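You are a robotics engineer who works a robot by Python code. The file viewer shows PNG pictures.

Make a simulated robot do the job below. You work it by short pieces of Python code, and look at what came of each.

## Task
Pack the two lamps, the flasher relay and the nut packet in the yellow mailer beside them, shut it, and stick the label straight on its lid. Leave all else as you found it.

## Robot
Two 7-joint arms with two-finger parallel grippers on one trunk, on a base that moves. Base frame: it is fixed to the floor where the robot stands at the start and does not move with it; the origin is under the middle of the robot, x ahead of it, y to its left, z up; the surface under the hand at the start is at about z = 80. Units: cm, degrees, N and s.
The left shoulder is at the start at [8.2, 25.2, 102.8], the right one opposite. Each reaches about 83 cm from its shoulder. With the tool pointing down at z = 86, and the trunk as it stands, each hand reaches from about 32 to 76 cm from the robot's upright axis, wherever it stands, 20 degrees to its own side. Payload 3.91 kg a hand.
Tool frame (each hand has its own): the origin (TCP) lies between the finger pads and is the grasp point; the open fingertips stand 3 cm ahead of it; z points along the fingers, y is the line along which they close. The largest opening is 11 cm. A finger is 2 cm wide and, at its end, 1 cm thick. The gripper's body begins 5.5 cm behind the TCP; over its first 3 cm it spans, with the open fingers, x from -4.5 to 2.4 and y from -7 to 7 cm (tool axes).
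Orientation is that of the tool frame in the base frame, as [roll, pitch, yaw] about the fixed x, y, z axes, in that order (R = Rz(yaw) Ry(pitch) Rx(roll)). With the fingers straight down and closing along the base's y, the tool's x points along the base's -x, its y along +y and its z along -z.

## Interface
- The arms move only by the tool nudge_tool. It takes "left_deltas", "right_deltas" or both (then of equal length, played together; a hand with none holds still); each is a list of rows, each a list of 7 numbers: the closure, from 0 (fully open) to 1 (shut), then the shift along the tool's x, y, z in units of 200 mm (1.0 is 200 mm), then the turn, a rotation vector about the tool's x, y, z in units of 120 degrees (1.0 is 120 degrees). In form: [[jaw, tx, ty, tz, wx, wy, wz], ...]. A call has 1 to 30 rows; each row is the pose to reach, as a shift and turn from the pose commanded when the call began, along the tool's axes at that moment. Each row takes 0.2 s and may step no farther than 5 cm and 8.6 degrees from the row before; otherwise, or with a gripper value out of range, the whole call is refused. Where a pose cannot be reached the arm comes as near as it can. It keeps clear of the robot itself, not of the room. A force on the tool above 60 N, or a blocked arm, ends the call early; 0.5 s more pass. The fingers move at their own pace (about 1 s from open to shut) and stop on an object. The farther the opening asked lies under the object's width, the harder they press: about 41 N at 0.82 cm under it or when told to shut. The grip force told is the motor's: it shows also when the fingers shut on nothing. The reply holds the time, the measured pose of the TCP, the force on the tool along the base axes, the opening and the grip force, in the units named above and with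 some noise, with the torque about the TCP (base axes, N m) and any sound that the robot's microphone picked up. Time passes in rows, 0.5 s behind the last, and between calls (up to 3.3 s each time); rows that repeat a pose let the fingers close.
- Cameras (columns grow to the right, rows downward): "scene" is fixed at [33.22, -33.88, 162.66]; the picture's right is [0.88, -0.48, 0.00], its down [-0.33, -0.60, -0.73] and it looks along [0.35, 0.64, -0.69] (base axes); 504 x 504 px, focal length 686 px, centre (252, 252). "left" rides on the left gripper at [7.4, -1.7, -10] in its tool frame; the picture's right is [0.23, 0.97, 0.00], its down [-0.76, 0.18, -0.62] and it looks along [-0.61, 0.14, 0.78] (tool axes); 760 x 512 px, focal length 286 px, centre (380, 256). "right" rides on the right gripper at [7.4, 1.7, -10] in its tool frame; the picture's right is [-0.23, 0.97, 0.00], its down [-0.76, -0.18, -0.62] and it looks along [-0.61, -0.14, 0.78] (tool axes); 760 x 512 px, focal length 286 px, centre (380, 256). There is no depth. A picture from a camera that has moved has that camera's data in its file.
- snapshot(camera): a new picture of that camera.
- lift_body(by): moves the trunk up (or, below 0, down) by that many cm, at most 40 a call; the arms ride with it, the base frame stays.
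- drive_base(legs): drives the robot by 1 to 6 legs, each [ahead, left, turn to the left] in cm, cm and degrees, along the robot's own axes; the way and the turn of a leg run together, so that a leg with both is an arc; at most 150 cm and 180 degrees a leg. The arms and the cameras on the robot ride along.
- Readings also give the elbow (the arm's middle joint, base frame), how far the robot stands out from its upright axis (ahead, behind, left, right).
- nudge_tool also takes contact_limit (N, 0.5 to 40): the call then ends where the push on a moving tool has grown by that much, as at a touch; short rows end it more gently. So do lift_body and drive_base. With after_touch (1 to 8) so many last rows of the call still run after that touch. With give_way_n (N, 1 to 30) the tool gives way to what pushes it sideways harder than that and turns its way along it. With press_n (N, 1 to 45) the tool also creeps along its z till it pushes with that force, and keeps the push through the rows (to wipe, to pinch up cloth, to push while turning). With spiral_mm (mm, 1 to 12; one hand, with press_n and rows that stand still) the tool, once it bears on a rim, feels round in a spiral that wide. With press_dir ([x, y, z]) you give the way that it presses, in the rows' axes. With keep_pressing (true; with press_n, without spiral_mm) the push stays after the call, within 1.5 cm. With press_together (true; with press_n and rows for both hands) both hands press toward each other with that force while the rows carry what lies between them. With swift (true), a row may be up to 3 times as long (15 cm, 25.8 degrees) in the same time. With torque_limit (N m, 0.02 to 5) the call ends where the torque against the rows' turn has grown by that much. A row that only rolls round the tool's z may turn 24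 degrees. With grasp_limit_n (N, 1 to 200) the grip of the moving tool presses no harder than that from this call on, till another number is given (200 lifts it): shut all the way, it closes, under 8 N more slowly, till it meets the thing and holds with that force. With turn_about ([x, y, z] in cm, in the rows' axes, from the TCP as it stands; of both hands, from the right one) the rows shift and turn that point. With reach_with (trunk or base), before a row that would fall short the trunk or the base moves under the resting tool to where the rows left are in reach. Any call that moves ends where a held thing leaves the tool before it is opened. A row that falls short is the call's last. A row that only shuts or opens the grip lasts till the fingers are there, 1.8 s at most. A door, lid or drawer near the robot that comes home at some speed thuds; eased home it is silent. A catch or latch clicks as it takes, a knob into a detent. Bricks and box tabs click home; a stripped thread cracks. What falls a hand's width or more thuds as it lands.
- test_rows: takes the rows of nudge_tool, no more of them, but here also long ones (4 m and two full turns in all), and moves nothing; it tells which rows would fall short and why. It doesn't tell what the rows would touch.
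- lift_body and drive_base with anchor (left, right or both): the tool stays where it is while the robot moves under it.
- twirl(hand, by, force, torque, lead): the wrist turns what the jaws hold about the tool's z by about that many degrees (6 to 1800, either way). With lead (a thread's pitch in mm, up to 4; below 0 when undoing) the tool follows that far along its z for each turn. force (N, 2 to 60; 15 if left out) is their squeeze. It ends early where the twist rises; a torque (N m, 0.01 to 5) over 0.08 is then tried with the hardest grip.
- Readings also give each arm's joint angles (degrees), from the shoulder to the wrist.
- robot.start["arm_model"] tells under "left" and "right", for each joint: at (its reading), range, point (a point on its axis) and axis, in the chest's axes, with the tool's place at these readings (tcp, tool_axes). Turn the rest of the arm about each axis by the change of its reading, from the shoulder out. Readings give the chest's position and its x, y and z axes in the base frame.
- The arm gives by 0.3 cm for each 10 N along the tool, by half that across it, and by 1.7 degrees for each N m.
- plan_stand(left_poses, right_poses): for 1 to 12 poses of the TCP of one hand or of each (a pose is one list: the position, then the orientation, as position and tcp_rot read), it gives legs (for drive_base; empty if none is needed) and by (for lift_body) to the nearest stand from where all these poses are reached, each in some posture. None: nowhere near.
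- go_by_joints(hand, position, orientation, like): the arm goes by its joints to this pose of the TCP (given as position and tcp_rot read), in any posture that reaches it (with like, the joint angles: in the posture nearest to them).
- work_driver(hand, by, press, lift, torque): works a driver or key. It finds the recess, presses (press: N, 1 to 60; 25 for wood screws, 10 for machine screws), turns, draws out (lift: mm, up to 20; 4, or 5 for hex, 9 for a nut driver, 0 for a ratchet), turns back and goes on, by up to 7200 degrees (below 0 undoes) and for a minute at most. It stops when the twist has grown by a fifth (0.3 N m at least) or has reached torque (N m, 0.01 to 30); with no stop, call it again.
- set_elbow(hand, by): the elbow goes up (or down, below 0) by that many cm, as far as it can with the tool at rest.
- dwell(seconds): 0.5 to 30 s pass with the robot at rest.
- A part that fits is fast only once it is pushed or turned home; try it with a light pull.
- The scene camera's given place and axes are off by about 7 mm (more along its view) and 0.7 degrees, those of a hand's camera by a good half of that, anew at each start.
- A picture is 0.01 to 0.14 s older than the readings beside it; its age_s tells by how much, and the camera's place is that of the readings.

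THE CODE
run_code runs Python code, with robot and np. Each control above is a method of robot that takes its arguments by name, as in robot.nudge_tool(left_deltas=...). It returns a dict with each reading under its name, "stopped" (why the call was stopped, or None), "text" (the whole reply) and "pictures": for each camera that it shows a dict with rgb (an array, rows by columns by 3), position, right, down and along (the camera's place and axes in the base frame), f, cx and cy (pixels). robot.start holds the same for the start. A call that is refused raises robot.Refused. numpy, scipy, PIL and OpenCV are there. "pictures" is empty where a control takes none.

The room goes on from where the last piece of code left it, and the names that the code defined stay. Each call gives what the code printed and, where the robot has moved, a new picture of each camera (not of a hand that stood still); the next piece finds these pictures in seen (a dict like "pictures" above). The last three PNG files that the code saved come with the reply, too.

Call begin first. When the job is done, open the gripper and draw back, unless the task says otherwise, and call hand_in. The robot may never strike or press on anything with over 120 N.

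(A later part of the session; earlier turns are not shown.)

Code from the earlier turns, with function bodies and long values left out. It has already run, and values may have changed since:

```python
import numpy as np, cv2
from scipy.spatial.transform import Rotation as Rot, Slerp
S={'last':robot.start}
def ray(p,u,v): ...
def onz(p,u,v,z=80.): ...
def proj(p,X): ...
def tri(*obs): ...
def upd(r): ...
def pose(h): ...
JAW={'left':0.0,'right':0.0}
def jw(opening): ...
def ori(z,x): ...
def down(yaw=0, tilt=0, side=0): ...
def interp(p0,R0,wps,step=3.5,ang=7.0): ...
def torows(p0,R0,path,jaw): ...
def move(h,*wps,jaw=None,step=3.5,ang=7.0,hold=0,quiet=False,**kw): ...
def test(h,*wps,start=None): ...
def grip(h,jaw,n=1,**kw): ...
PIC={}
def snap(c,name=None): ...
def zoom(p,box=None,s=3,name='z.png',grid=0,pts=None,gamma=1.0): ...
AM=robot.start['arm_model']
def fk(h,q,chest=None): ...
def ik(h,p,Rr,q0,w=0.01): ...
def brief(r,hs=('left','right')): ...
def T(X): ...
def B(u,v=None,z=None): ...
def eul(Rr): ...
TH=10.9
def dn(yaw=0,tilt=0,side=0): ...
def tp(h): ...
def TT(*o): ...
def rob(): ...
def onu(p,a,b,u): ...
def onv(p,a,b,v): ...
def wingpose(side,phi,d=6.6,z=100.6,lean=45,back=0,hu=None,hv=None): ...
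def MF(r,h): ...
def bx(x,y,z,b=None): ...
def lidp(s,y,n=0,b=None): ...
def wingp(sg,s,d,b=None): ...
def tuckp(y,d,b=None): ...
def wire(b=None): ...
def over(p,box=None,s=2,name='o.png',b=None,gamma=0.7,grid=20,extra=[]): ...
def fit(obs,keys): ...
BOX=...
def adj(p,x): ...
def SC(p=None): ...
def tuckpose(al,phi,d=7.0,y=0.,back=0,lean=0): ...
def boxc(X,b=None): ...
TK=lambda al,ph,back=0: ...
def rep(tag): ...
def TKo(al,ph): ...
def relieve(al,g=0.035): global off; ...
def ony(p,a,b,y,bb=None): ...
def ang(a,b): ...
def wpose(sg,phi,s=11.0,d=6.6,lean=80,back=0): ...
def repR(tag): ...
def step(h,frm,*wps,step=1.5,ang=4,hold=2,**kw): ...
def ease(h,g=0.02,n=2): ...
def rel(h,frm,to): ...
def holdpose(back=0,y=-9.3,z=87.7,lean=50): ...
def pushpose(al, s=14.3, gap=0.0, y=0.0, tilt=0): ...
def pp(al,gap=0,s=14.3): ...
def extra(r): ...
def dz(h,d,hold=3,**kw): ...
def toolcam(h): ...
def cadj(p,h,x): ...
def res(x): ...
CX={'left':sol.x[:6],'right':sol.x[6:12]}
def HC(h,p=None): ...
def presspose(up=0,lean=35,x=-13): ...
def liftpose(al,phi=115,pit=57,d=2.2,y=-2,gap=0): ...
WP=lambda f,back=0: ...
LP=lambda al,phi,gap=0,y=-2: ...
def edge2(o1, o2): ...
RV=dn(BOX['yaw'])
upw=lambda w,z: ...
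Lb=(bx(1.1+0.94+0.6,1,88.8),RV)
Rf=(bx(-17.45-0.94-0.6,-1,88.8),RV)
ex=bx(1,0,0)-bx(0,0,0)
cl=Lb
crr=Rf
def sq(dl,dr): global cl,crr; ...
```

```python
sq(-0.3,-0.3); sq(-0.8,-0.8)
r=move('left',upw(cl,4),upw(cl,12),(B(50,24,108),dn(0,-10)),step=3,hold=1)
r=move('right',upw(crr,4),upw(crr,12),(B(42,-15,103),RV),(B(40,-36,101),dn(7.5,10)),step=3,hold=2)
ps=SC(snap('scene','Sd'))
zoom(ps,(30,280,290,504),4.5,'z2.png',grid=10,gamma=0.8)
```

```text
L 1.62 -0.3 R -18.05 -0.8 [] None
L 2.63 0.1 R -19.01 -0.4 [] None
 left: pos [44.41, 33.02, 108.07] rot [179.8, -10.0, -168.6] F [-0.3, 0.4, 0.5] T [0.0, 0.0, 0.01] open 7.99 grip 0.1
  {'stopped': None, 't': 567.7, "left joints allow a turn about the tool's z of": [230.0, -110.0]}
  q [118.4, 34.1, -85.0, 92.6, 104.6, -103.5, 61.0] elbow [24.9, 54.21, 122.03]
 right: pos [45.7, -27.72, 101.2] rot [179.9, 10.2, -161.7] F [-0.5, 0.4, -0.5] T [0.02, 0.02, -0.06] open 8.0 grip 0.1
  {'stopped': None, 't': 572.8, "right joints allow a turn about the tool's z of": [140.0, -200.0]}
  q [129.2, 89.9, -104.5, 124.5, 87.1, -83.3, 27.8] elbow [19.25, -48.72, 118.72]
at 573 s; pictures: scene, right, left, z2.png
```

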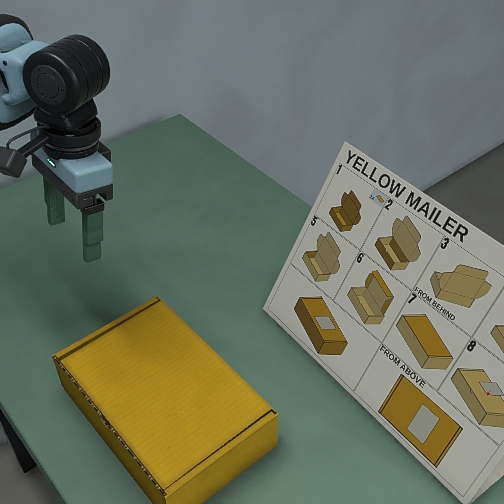

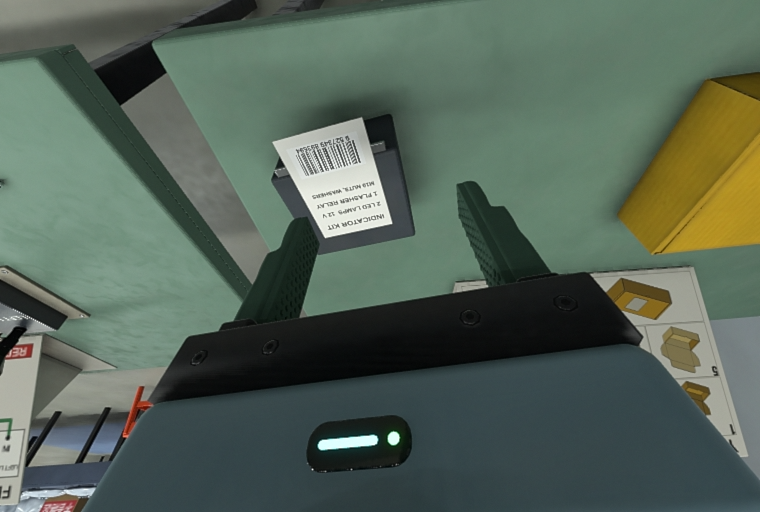

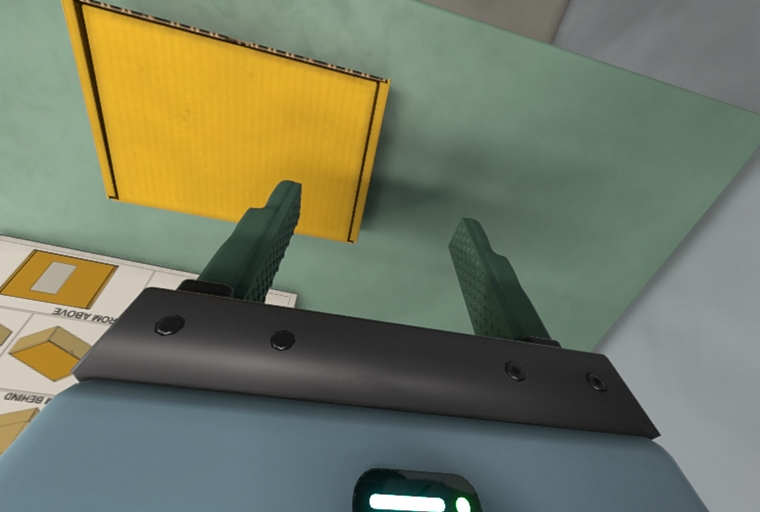

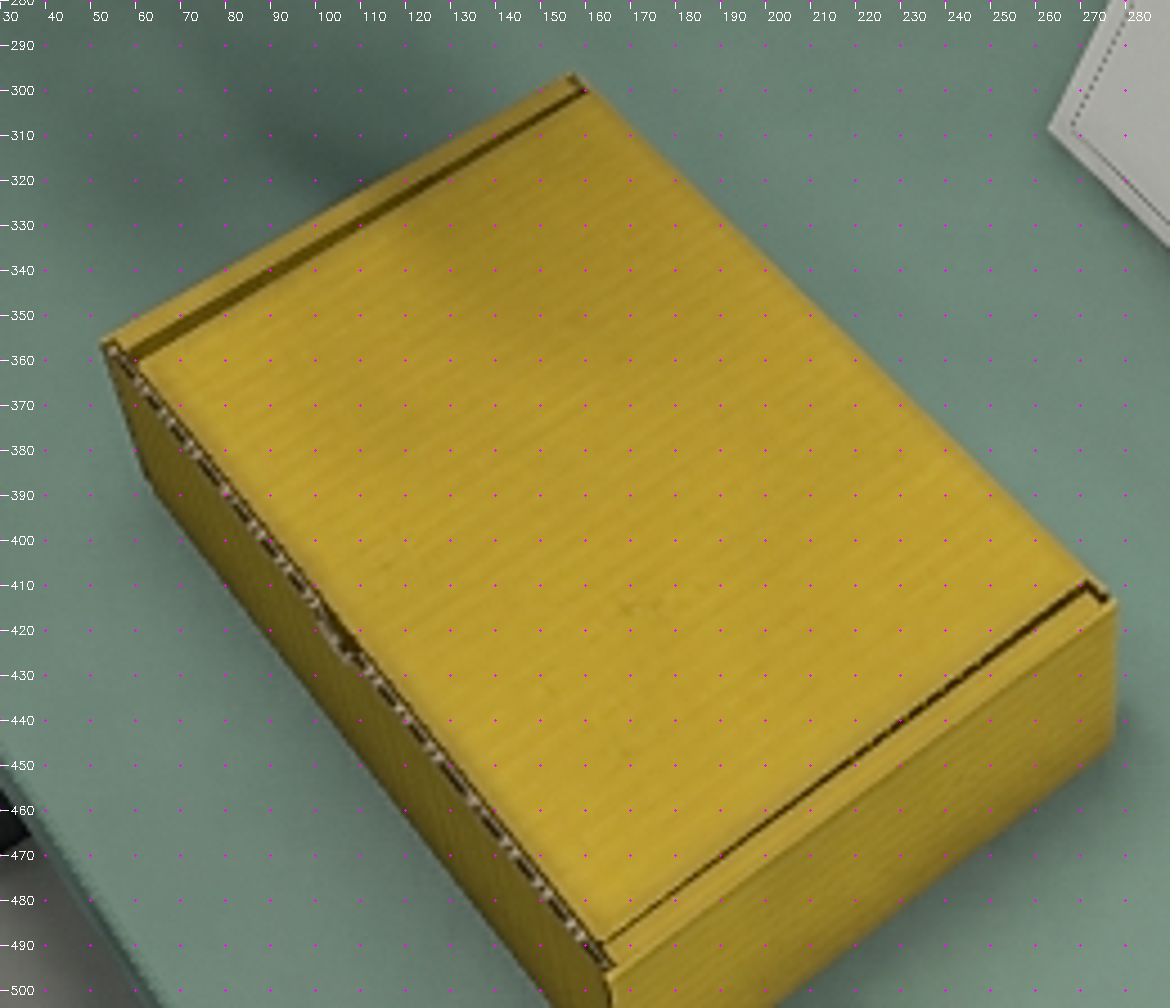

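```python
p1=HC('right',PIC['Rl1']); p2=HC('right',snap('right','Rl2'))
zoom(p1,(300,50,470,250),5.5,'z.png',grid=10,gamma=0.7)
zoom(p2,(260,100,430,260),6,'z2.png',grid=10,gamma=0.7)
```

```text
at 573 s; pictures: z.png, z2.png
```

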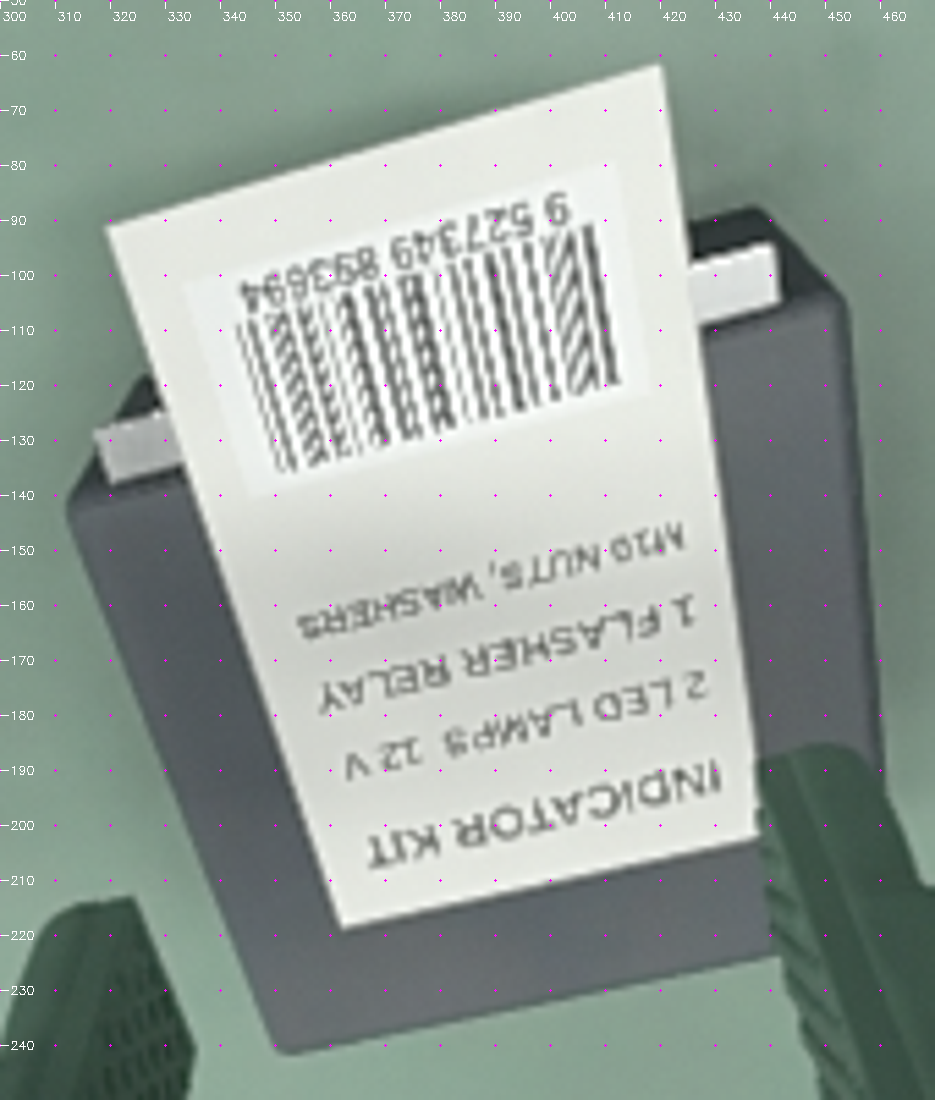

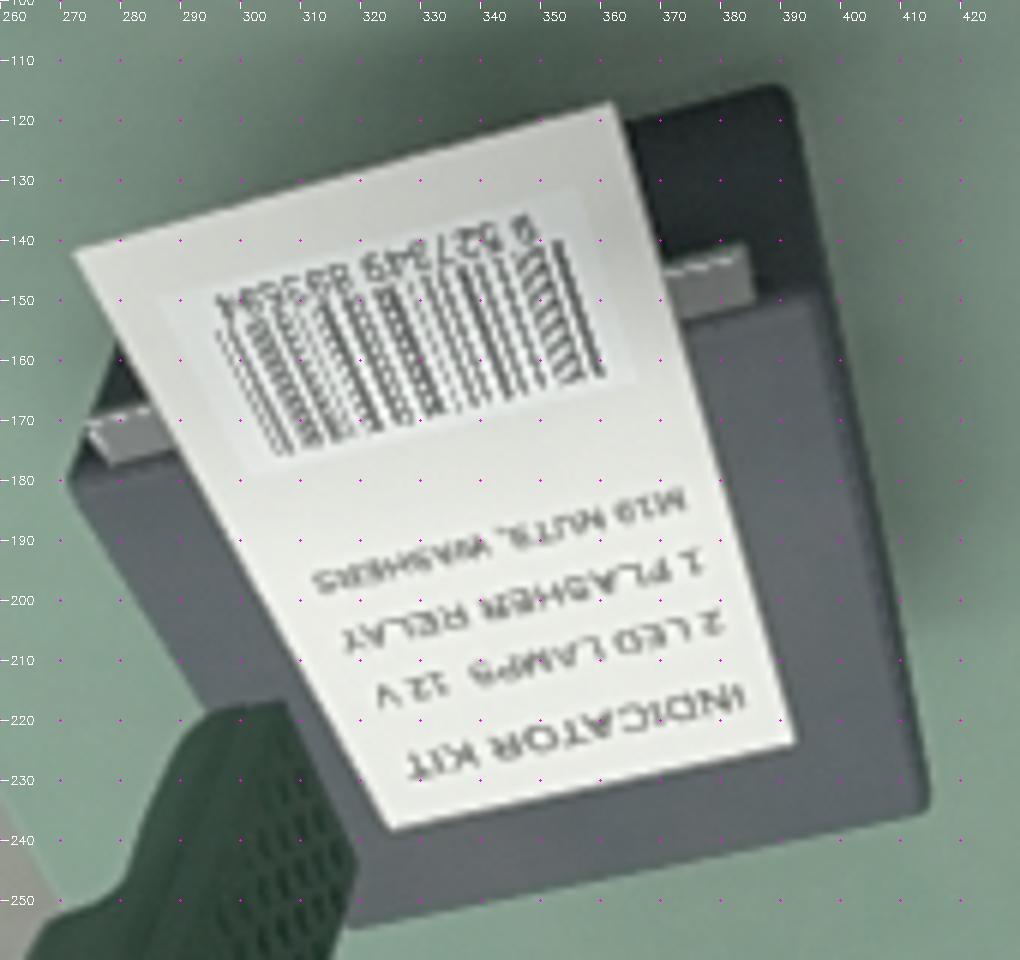

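```python
obs={'A':((420.2,61.5),(362.2,116.7)),'B':((319,91.3),(272,141.9)),'C':((362.2,219),(325.1,238.4)),'D':((438.5,202),(392.6,223.7)),
'lipL':((440.6,94),(384,142)),'lipR':((316.8,128.3),(274.2,171.3)),'lipLb':((442,104.5),(385.6,150.2)),'lipRb':((320,138),(278.2,177.8))}
LB={}
for k,(a,b_) in obs.items():
    X,e=tri((p1,*a),(p2,*b_));LB[k]=X;print(k,T(X).round(2),e, T(onz(p1,*a,87.33)).round(2),T(onz(p2,*b_,87.33)).round(2))
print(S['last']['text'])
```

```text
A [ 38.93 -37.05  87.88] [0.14, 0.14] [ 38.92 -37.12  87.33] [ 39.23 -36.96  87.33]
B [ 39.87 -44.31  88.19] [0.12, 0.12] [ 39.93 -44.59  87.33] [ 40.32 -44.54  87.33]
C [ 50.48 -42.74  88.54] [0.15, 0.15] [ 51.13 -43.04  87.33] [ 51.74 -43.01  87.33]
D [ 49.74 -35.6   88.14] [0.21, 0.21] [ 50.07 -35.66  87.33] [ 50.62 -35.4   87.33]
lipL [ 41.04 -35.62  87.99] [0.16, 0.16] [ 41.09 -35.66  87.33] [ 41.47 -35.48  87.33]
lipR [ 42.23 -45.    88.47] [0.13, 0.13] [ 42.44 -45.39  87.33] [ 42.94 -45.37  87.33]
lipLb [ 41.71 -35.54  88.09] [0.14, 0.14] [ 41.81 -35.54  87.33] [ 42.2  -35.41  87.33]
lipRb [ 43.   -44.99  88.26] [0.12, 0.12] [ 43.2  -45.31  87.33] [ 43.62 -45.27  87.33]
t: 572.8
left_position: [44.39, 33.06, 108.12]
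left_tcp_rot: [179.8, -10.0, -168.6]
left_contact_force: [0.5, -0.3, -0.1]
left_mean force: [-0.27, 0.08, 0.0]
left_wrist_torque: [0.0, -0.02, 0.02]
left_opening: 7.99
left_grip_force: 0.0
left_joint angles: [118.6, 34.1, -84.9, 92.6, 104.7, -103.7, 61.1]
left_elbow: [24.9, 54.21, 122.03]
right_position: [45.7, -27.72, 101.2]
right_tcp_rot: [179.9, 10.2, -161.7]
right_contact_force: [-0.5, 0.4, -0.5]
right_mean force: [-0.03, -0.33, 0.09]
right_wrist_torque: [0.02, 0.02, -0.06]
right_opening: 8.0
right_grip_force: 0.1
right_joint angles: [129.2, 89.9, -104.5, 124.5, 87.1, -83.3, 27.8]
right_elbow: [19.25, -48.72, 118.72]
right joints allow a turn about the tool's z of: [140.0, -200.0]
trunk travel left (down, up): [-44.2, 7.3]
robot x, y, heading: [-0.4, 6.93, 10.9]
stands out: [57.8, 28.0, 48.3, 65.1]
chest position: [2.83, 7.57, 119.05]
chest axes: [[0.9106, 0.1801, -0.3721], [-0.194, 0.981, -0.0001], [0.365, 0.0723, 0.9282]]
at 573 s; pictures: none, as the robot has not moved
```

```python
def lev(yaw,pit=0,roll=0,cam=1):
    a=np.radians(TH+yaw);p_=np.radians(pit)
    z=np.array([np.cos(a)*np.cos(p_),np.sin(a)*np.cos(p_),-np.sin(p_)]);x=cam*np.array([-np.sin(a),np.cos(a),0.]);y=np.cross(z,x)
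    return Rot.from_matrix(np.c_[x,y,z])*Rot.from_euler('z',roll,degrees=True)
G=lambda back=0,up=0,cam=1:(B(39.6,-40.8,87.4+up)+lev(7.5,cam=cam).apply([0,0,1.9-3-back]),lev(7.5,cam=cam))
P=lambda up=0,pit=8,cam=1:(B(44.7,8.7,89.2+up),lev(0.6,pit,cam=cam))
tolist=lambda w:[float(x) for x in w[0]]+[float(x) for x in w[1].as_euler('xyz',degrees=True)]
for cam in (1,-1):
    ps_=[G(5,0,cam),G(0,0,cam),G(2,6,cam),P(6,8,cam),P(0,8,cam),(P(0,8,cam)[0]-B(6,0,0),P(0,8,cam)[1])]
    print(cam,robot.plan_stand(right_poses=[tolist(w) for w in ps_])['text'])
    print(cam,robot.plan_stand(right_poses=[tolist(w) for w in ps_[:3]])['text'])
print(AM['right']['range'])
print(robot.start['text'][:1500])
```

```text
1 legs: []
by: 0.0
1 legs: []
by: 0.0
-1 legs: []
by: 0.0
-1 legs: []
by: 0.0
[[-66.0, 170.0], [-23.0, 147.0], [-147.0, 147.0], [2.0, 144.0], [-164.0, 164.0], [-115.0, 115.0], [-172.0, 172.0]]
t: 0.0
left_position: [39.17, 41.39, 98.36]
left_tcp_rot: [-180.0, 0.0, 180.0]
left_contact_force: [0.0, -0.1, 0.7]
left_wrist_torque: [0.01, 0.02, -0.01]
left_opening: 11.01
left_grip_force: 0.1
left_joint angles: [29.4, 111.0, 18.9, 118.7, 114.8, -91.3, 33.4]
left_elbow: [12.28, 55.9, 115.35]
right_position: [31.35, 0.84, 106.21]
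right_tcp_rot: [178.4, -1.7, 176.4]
right_contact_force: [0.1, 0.4, -0.4]
right_wrist_torque: [-0.02, 0.01, 0.03]
right_opening: 10.98
right_grip_force: 0.0
right_joint angles: [144.3, 9.8, -66.9, 110.7, -59.9, 103.8, -67.0]
right_elbow: [39.01, -27.81, 115.39]
trunk travel left (down, up): [-28.9, 22.6]
robot x, y, heading: [0.06, -0.23, -0.1]
stands out: [46.5, 31.7, 63.8, 35.0]
chest position: [6.46, -0.07, 104.01]
chest axes: [[0.8271, 0.0, -0.5621], [0.0, 1.0, 0.0], [0.5621, 0.0, 0.8271]]
at 573 s; pictures: scene
```

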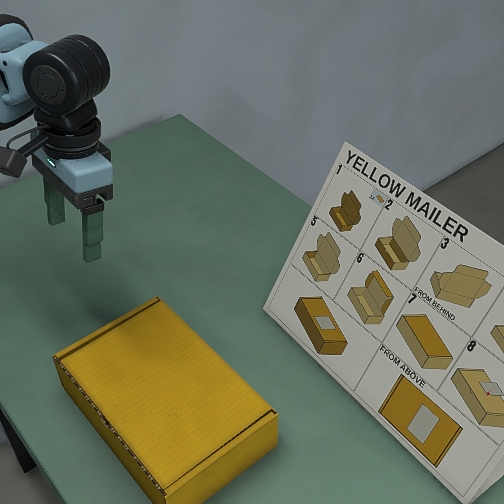

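```python
for cam in (1,-1):
    ps_=[G(3,10,cam),G(4,0,cam),G(0,0,cam),G(2,6,cam),P(6,8,cam),P(0,8,cam),(P(0,8,cam)[0]-B(6,0,0),P(0,8,cam)[1])]
    print('cam',cam); test('right',*ps_)
q0=np.array(S['last']['right_joint angles'])
for du,dv in [(0,0),(-10,0),(-10,-10),(-15,-12),(-20,-15)]:
  for cam in (1,-1):
    print('stand',du,dv,'cam',cam)
    q=q0.copy();p,Rr=pose('right')
    ps_=[G(3,10,cam),G(4,0,cam),G(0,0,cam),G(2,6,cam),P(6,8,cam),P(0,8,cam),(P(0,8,cam)[0]-B(6,0,0),P(0,8,cam)[1])]
    for i,w in enumerate(ps_):
        w=(w[0]-B(du,dv,0),w[1])
        for a in interp(p,Rr,[w],10,20): q,e=ik('right',a[0],a[1],q)
        p,Rr=w
        if i in (1,2,5,6): print('  ',i,q.round(0),round(e,2),(T(fk('right',q)[2][3])+[du,dv,0]).round(0),(T(fk('right',q)[2][5])+[du,dv,0]).round(0))
```

```text
cam 1
right hand would fall short: row 5 (row 5: the arm would meet the robot's body; short by 46.0 cm and 11.0 degrees; another posture of the arm reaches the last pose; with reach_with the robot looks for a place from which the rows are in reach)
cam -1
right hand would fall short: row 1 (row 1: joint 4 at its end (1 is at the shoulder); short by 4.5 cm and 67.0 degrees; another posture of the arm reaches the last pose; with reach_with the robot looks for a place from which the rows are in reach)
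stand 0 0 cam 1
   1 [ 148.  145. -145.  114.  162.  -23.  -25.] 4.57 [-14. -39. 101.] [ 15. -47.  92.]
   2 [ 155.  145. -145.  113.  142.  -22.   -6.] 5.85 [-11. -39.  98.] [ 18. -47.  93.]
   5 [ 47.  11. -78. 108. -53. -84. 168.] 0.01 [ 21. -22.  88.] [26.  9. 92.]
   6 [ 42.  12. -83. 114. -60. -90. 166.] 0.0 [ 18. -22.  87.] [20.  9. 92.]
stand 0 0 cam -1
   1 [ 148.  145. -145.  114.  -18.   23.  -25.] 4.57 [-14. -39. 101.] [ 15. -47.  92.]
   2 [ 155.  145. -145.  113.  -38.   22.   -6.] 5.85 [-11. -39.  98.] [ 18. -47.  93.]
   5 [  2. -21. -34. 108. -80. -29. -39.] 0.12 [-2. -5. 89.] [26.  9. 92.]
   6 [ -6. -16. -40. 114. -88. -32. -32.] 0.01 [-7. -7. 90.] [20.  9. 92.]
stand -10 0 cam 1
   1 [ 103.   80. -145.  103.   99.   65.   73.] 0.01 [  3. -51. 115.] [ 16. -44.  87.]
   2 [ 103.   75. -143.   99.  103.   64.   74.] 0.0 [  6. -50. 114.] [ 20. -43.  87.]
   5 [  83.    9. -105.   94.  157.   90.   16.] 0.0 [ 25. -21. 102.] [26.  8. 92.]
   6 [  80.   10. -108.  103.  154.  100.   14.] 0.0 [ 24. -21. 100.] [20.  8. 92.]
stand -10 0 cam -1
   1 [ 103.   80. -145.  103.  -81.  -65.   73.] 0.01 [  3. -51. 115.] [ 16. -44.  87.]
   2 [ 103.   75. -143.   99.  -77.  -64.   74.] 0.0 [  6. -50. 114.] [ 20. -43.  87.]
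   5 [  90.    7. -113.   94.  -16.  -93.   23.] 0.0 [ 27. -20. 105.] [26.  9. 92.]
   6 [  87.    7. -115.  103.  -18. -103.   22.] 0.0 [ 26. -19. 103.] [20.  9. 92.]
stand -10 -10 cam 1
   1 [ 140.  121. -145.  131.  -19.   -7.  170.] 12.91 [-16. -58. 109.] [ 12. -50. 101.]
   2 [ 141.  112. -145.  129.  -14.  -13.  170.] 14.42 [-12. -60. 111.] [ 16. -49. 102.]
   5 [ 53. -10. -68.  76. -54. -70. 170.] 0.02 [ 14. -20.  91.] [26.  8. 92.]
   6 [ 47.  -8. -72.  85. -57. -76. 167.] 0.0 [ 11. -21.  89.] [20.  9. 92.]
stand -10 -10 cam -1
   1 [  92.   73. -134.  114.  -71.  -71.   55.] 0.01 [  7. -60. 112.] [ 16. -44.  87.]
   2 [  94.   69. -132.  110.  -67.  -68.   56.] 0.0 [  9. -59. 112.] [ 20. -43.  87.]
   5 [  83.   -8. -106.   76.  -17.  -89.   17.] 0.01 [ 24. -21. 102.] [26.  9. 92.]
   6 [  81.   -8. -109.   85.  -19.  -99.   16.] 0.0 [ 24. -21. 101.] [20.  9. 92.]
stand -15 -12 cam 1
   1 [ 140.  108. -145.  130.  -12.  -16.  170.] 15.23 [-15. -63. 112.] [ 12. -50. 103.]
   2 [ 141.  100. -145.  127.   -6.  -18.  170.] 16.78 [-11. -63. 114.] [ 15. -50. 104.]
   5 [ 52. -20. -53.  60. -65. -56. 170.] 0.05 [  8. -17.  93.] [26.  8. 92.]
   6 [ 44. -17. -57.  73. -66. -62. 165.] 0.01 [  4. -18.  90.] [20.  9. 92.]
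stand -15 -12 cam -1
   1 [  91.   67. -128.  110.  -65.  -67.   53.] 0.01 [  5. -60. 111.] [ 16. -44.  87.]
   2 [  92.   63. -126.  104.  -61.  -64.   54.] 0.0 [  7. -59. 111.] [ 20. -43.  87.]
   5 [  85.  -14. -106.   60.  -15.  -79.   19.] 0.01 [ 19. -19. 103.] [26.  9. 92.]
   6 [  83.  -12. -108.   73.  -16.  -90.   18.] 0.01 [ 19. -21. 102.] [20.  9. 92.]
stand -20 -15 cam 1
   1 [ 14.  31.  -7. 104. -49.  -7. 168.] 0.02 [-15. -50.  89.] [ 16. -44.  87.]
   2 [ 22.  30. -11.  98. -48.  -7. 167.] 0.0 [-11. -49.  89.] [ 20. -43.  87.]
   5 [ 62. -21. -55.  51. -55. -53. 170.] 3.1 [  7. -19.  96.] [25.  6. 94.]
   6 [ 54. -21. -58.  59. -60. -60. 170.] 1.23 [  4. -19.  94.] [20.  7. 93.]
stand -20 -15 cam -1
   1 [  91.   60. -124.  104.  -58.  -65.   51.] 0.01 [  3. -61. 110.] [ 16. -44.  87.]
   2 [  92.   56. -122.   98.  -56.  -62.   53.] 0.0 [  6. -59. 110.] [ 20. -43.  87.]
   5 [ 79. -21. -92.  41. -27. -63.  14.] 1.24 [ 11. -18. 102.] [25.  7. 92.]
   6 [ 76. -18. -93.  53. -28. -75.  11.] 0.01 [ 11. -20. 100.] [20.  9. 92.]
at 573 s; pictures: scene
```

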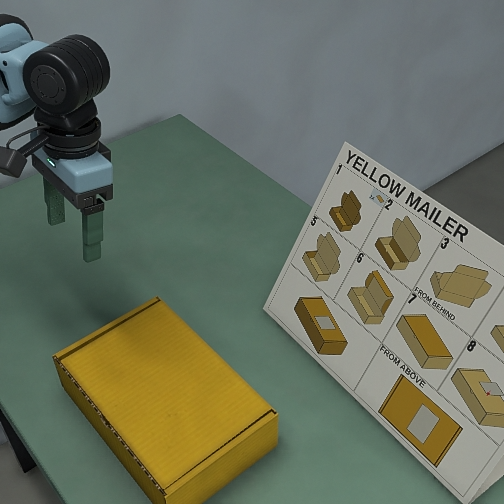

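```python
w=[(B(40,-38,105),dn(7.5,0)),(B(40,-38,105),dn(90,0)),(B(38,-38,105),dn(170,10))]
test('right',*w)
r=move('right',*w,step=3,ang=8,hold=3)
```

```text
every row is in reach
 right: pos [44.58, -30.23, 104.9] rot [179.6, 9.8, 0.9] F [-0.7, -0.3, 0.0] T [-0.03, 0.0, -0.01] open 8.0 grip 0.1
  {'stopped': None, 't': 578.3, "right joints allow a turn about the tool's z of": [310.0, -30.0]}
  q [119.2, 82.9, -90.1, 111.7, 100.0, -104.6, -139.5] elbow [22.72, -47.62, 119.71]
at 578 s; pictures: scene, right
```

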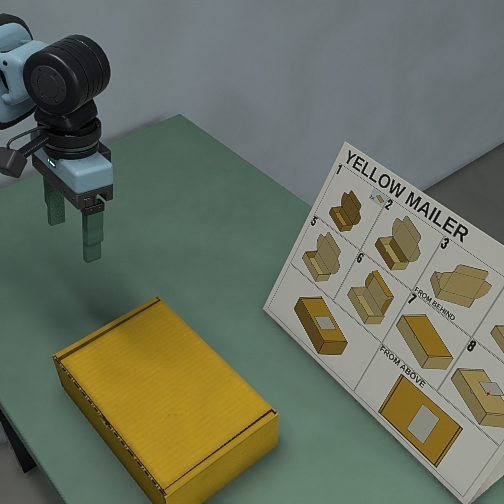

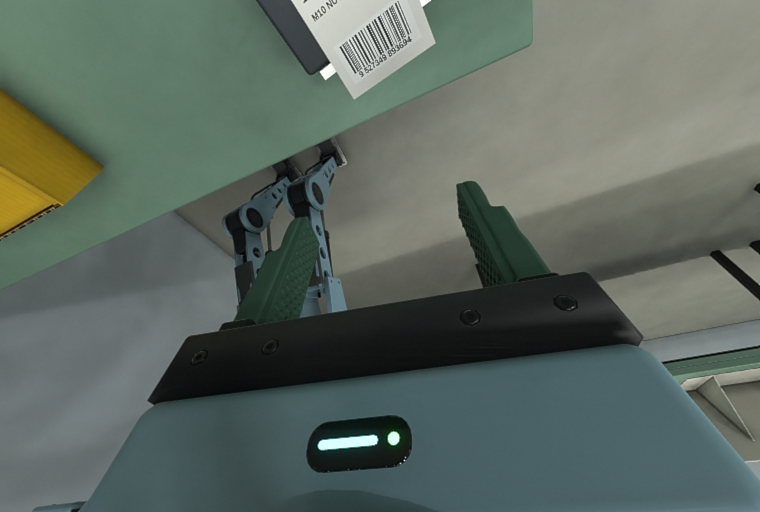

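```python
p3=HC('right',snap('right','Rl3'))
zoom(p3,(300,0,450,110),7,'z.png',grid=10,gamma=0.7)
r=move('right',(B(40,-38,105),dn(90,0)),(B(42,-38,105),dn(7.5,0)),step=3,ang=8,hold=1)
r=upd(robot.drive_base(legs=[[-14,-10,0]]))
print(r['stopped'],rob(),tp('left'),tp('right'),extra(r))
rng=np.random.default_rng(0)
lo,hi=np.array(AM['right']['range']).T
def chain(q,cam):
    out=[];p,Rr=G(3,10,cam)
    for w in [G(3,10,cam),G(4,0,cam),G(0,0,cam),G(2,6,cam),P(6,8,cam),P(0,8,cam),(P(0,8,cam)[0]-B(6,0,0),P(0,8,cam)[1])]:
        for a in interp(p,Rr,[w],12,20): q,e=ik('right',a[0],a[1],q)
        p,Rr=w;out.append((q,e))
    return out
for cam in (1,-1):
    res=[]
    for i in range(14):
        q,e=ik('right',*G(3,10,cam),rng.uniform(lo+10,hi-10),w=0.001)
        if e>0.1: continue
        o=chain(q,cam); m=min(min((a-lo).min(),(hi-a).min()) for a,_ in o); ee=max(b_ for _,b_ in o)
        res.append((m,ee,o))
    for m,ee,o in sorted(res,key=lambda t:-t[0])[:4]:
        print(cam,round(m),round(ee,2),o[0][0].round(),T(fk('right',o[0][0])[2][3]).round(),o[5][0].round(),T(fk('right',o[5][0])[2][3]).round())
```

```text
right: pos [48.47, -29.32, 105.09] rot [179.9, 0.1, -161.8] F [-0.6, 0.0, 0.3] T [0.03, 0.02, 0.0] open 8.0 grip 0.0
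  {'stopped': None, 't': 583.2, "right joints allow a turn about the tool's z of": [150.0, -190.0]}
  q [113.2, 81.2, -83.7, 110.7, 93.5, -97.8, 22.7] elbow [23.4, -47.26, 119.84]
None [-13.26  -3.04   0.2 ] [ 35.76  14.1  108.16] [ 27.87 -48.01 105.15] []
1 2 0.01 [  97.   82. -119.  122.  120.   52.   45.] [ -1. -61. 116.] [  79.   -9. -100.   66.  158.   80.   15.] [ 19. -20. 102.]
1 2 0.02 [  1.  45.   5. 122. 162.  14. -29.] [-13. -52.  96.] [ 45. -19. -47.  66. 110.  52. -14.] [  6. -15.  92.]
1 2 0.11 [  35.  -21.   52.  122. -124.   70. -157.] [  1. -19.  88.] [  80.   -9. -102.   66.  -21.  -80. -164.] [ 19. -20. 102.]
1 2 0.11 [  26.  -13.   42.  122. -121.   60. -149.] [ -3. -23.  86.] [  80.   -9. -102.   66.  -21.  -80. -164.] [ 19. -20. 102.]
-1 14 0.01 [  81.   83. -102.  122.  -60.  -50.   44.] [ -2. -61. 115.] [ 76.  -9. -96.  66. -26. -78.  12.] [ 18. -20. 100.]
-1 12 0.01 [ 108.   81. -132.  122.  -60.  -54.   47.] [ -0. -61. 117.] [  85.  -11. -109.   66.  -14.  -81.   21.] [ 20. -19. 104.]
-1 2 0.03 [  1.  51.   1. 122. -37. -17.  -6.] [-12. -54.  99.] [ 45. -19. -48.  66. -69. -52. -14.] [  6. -15.  92.]
-1 2 0.39 [  42.   82.  -60.  122.  120.   45. -140.] [ -4. -61. 113.] [  80.   -9. -101.   66.  159.   80. -165.] [ 19. -20. 102.]
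at 585 s; pictures: scene, right, left, z.png
```

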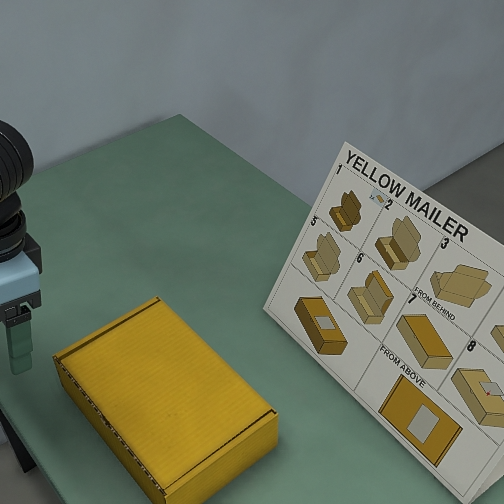

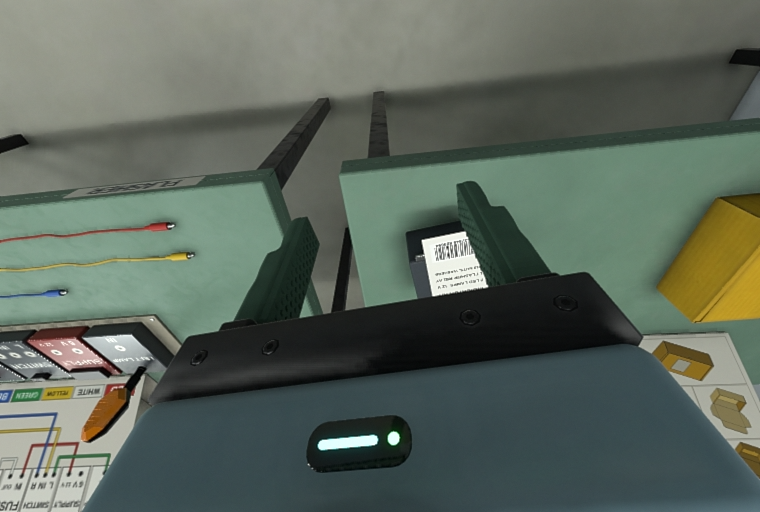

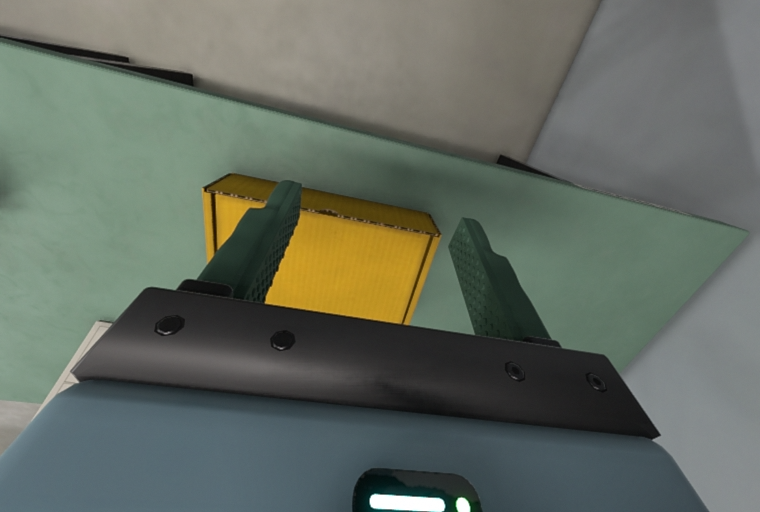

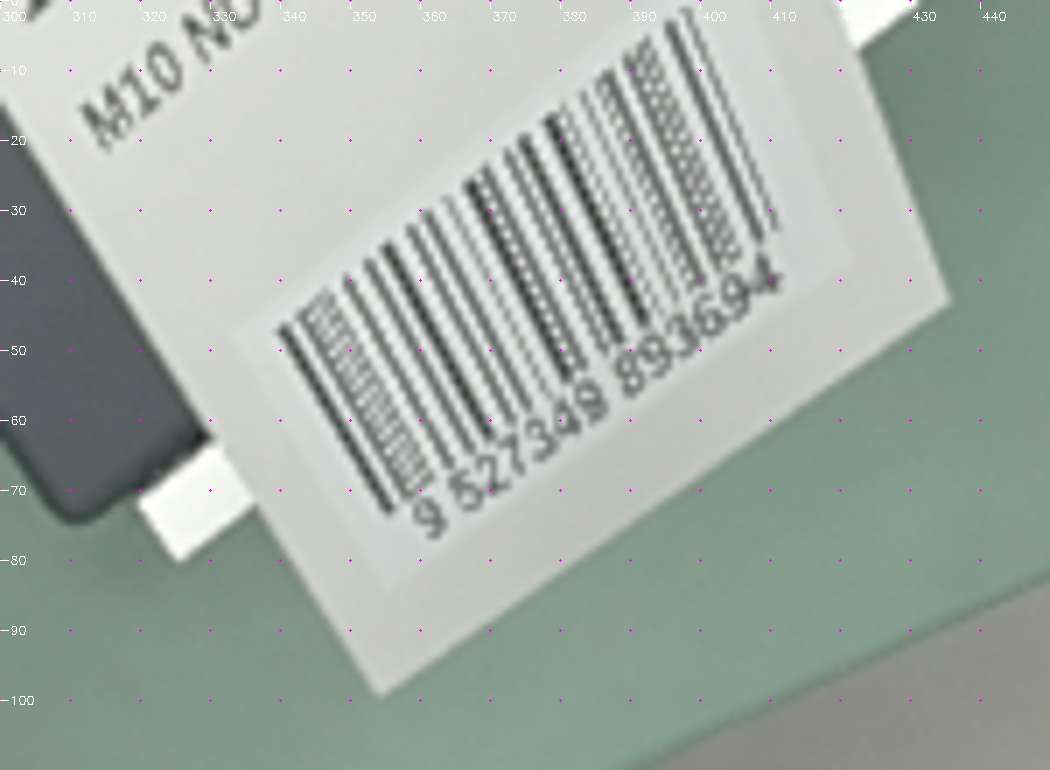

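```python
o3={'A':(354.3,99.7),'B':(436,43),'lipL':(325.5,80.3),'lipLb':(319.3,72.2)}
for k in o3:
    X,e=tri((p1,*obs[k][0]),(p2,*obs[k][1]),(p3,*o3[k]));print(k,T(X).round(2),e)
cam=-1
p,Rr=pose('right')
mid=(B(32,-44,101),dn(7.5+45,45))
for m in [[G(4,10,-1)],[(B(30,-45,103),dn(97.5,0)),G(4,10,-1)]]:
    test('right',*m,G(4,0,-1),G(0,0,-1),G(2,6,-1),P(6,8,-1),P(0,8,-1))
```

```text
A [ 39.13 -37.01  87.22] [0.23, 0.14, 0.1]
B [ 40.18 -44.54  87.3 ] [0.24, 0.14, 0.12]
lipL [ 41.38 -35.52  87.14] [0.28, 0.17, 0.12]
lipLb [ 42.09 -35.42  87.21] [0.27, 0.15, 0.14]
every row is in reach
every row is in reach
at 585 s; pictures: scene
```

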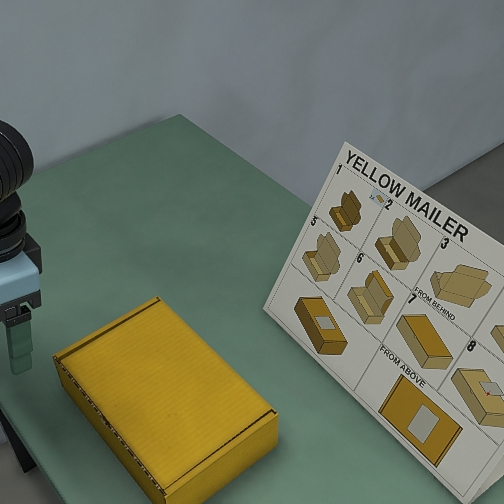

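```python
LC=B(39.65,-40.78,87.27); LY=7.7
G=lambda back=0,up=0:(LC+B(0,0,up)+lev(LY,cam=-1).apply([0,0,1.9-3-back]),lev(LY,cam=-1))
r=move('right',G(5,12),jaw=jw(3),step=3,ang=6,hold=1)
r=move('right',G(4,4),step=2,hold=3)
pa=HC('right',snap('right','Rl4'))
r=move('right',G(4,0),step=1.5,hold=3)
pb=HC('right',snap('right','Rl5'))
A_,B_=B(39.13,-37.01,87.25),B(40.18,-44.54,87.28)
zoom(pa,(180,20,560,300),3,'z.png',grid=20,pts=[A_,B_],gamma=0.7)
zoom(pb,(180,20,560,300),3,'z2.png',grid=20,pts=[A_,B_],gamma=0.7)
```

```text
right: pos [40.9, -34.56, 99.22] rot [-90.1, 0.1, -71.4] F [-0.1, 0.2, 1.3] T [0.01, 0.0, 0.0] open 3.06 grip 0.0
  {'stopped': None, 't': 590.2, "right joints allow a turn about the tool's z of": [130.0, -210.0]}
  q [83.3, 87.2, -103.8, 126.5, -59.9, -49.3, 43.1] elbow [7.26, -60.85, 116.15]
 right: pos [41.82, -34.05, 91.29] rot [-89.7, -0.3, -71.6] F [0.5, 0.2, -0.1] T [0.0, 0.0, -0.02] open 3.06 grip 0.0
  {'stopped': None, 't': 591.9, "right joints allow a turn about the tool's z of": [120.0, -220.0]}
  q [79.4, 76.1, -110.5, 113.7, -67.9, -57.9, 51.0] elbow [11.81, -58.8, 112.83]
 right: pos [41.91, -34.18, 87.09] rot [-90.1, 0.3, -71.5] F [0.6, -0.2, 0.3] T [-0.02, -0.03, 0.02] open 3.06 grip 0.1
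  {'stopped': None, 't': 593.2, "right joints allow a turn about the tool's z of": [110.0, -230.0]}
  q [77.0, 71.0, -113.5, 106.9, -70.3, -62.1, 55.3] elbow [13.38, -57.42, 110.61]
at 593 s; pictures: scene, right, z.png, z2.png
```

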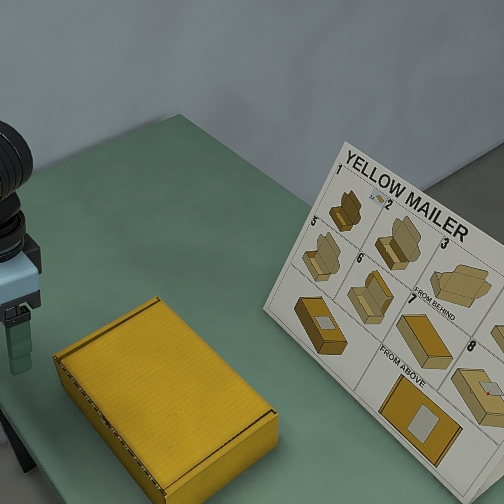

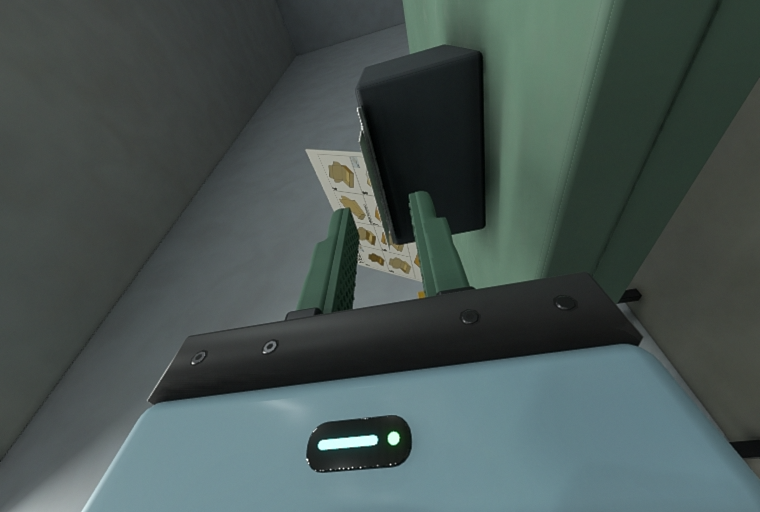

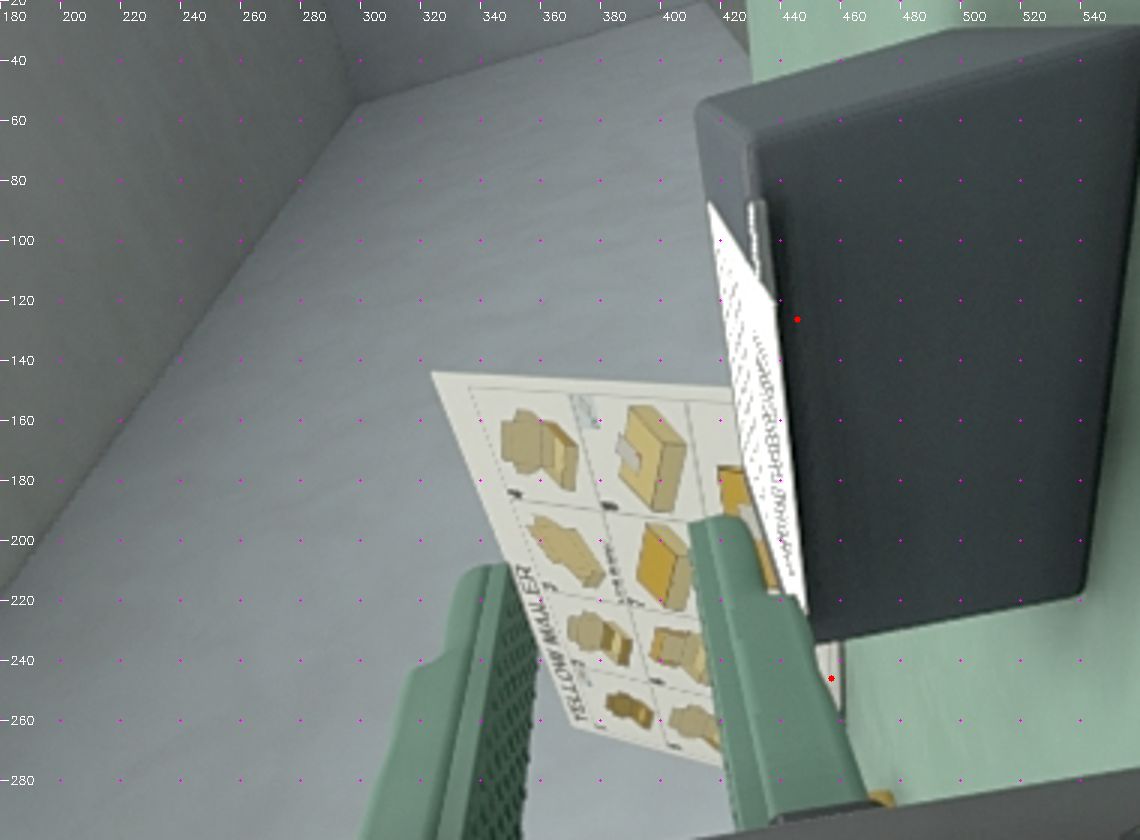

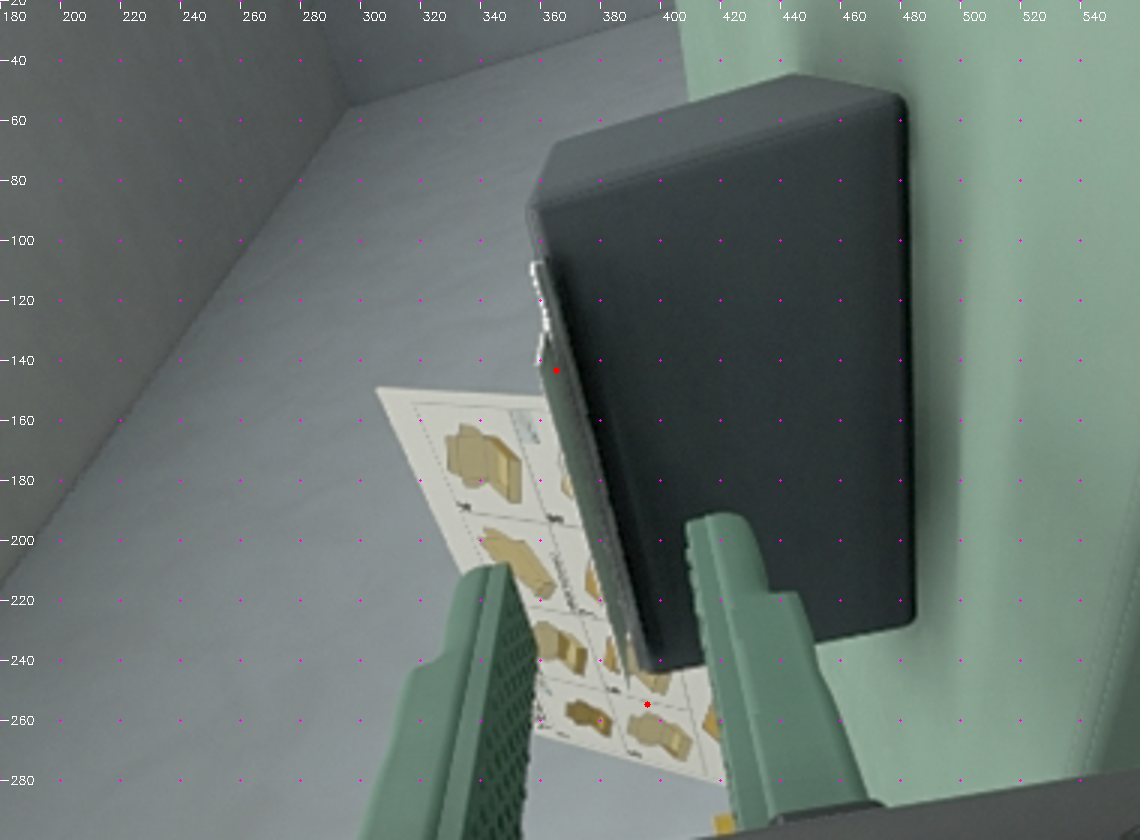

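```python
p,Rr=pose('right')
tips=[p+Rr.apply([sx*0.94,sy*1.53,3]) for sx in(1,-1) for sy in (1,-1)]
zoom(pb,(320,95,450,275),6,'z.png',grid=10,pts=tips,gamma=0.6)
zoom(pa,(390,70,480,270),5.5,'z2.png',grid=10,gamma=0.8)
print([proj(pb,t).round(1) for t in tips], CX)
```

```text
[array([410.7, 202.3]), array([353.9, 214.3]), array([416.3, 231.8]), array([363.3, 242.1])] {'left': array([ 0.15,  0.1 ,  0.36,  0.07, -0.2 ,  0.14]), 'right': array([ 0.71, -0.01, -0.4 , -0.02, -0.02,  0.42])}
at 593 s; pictures: z.png, z2.png
```

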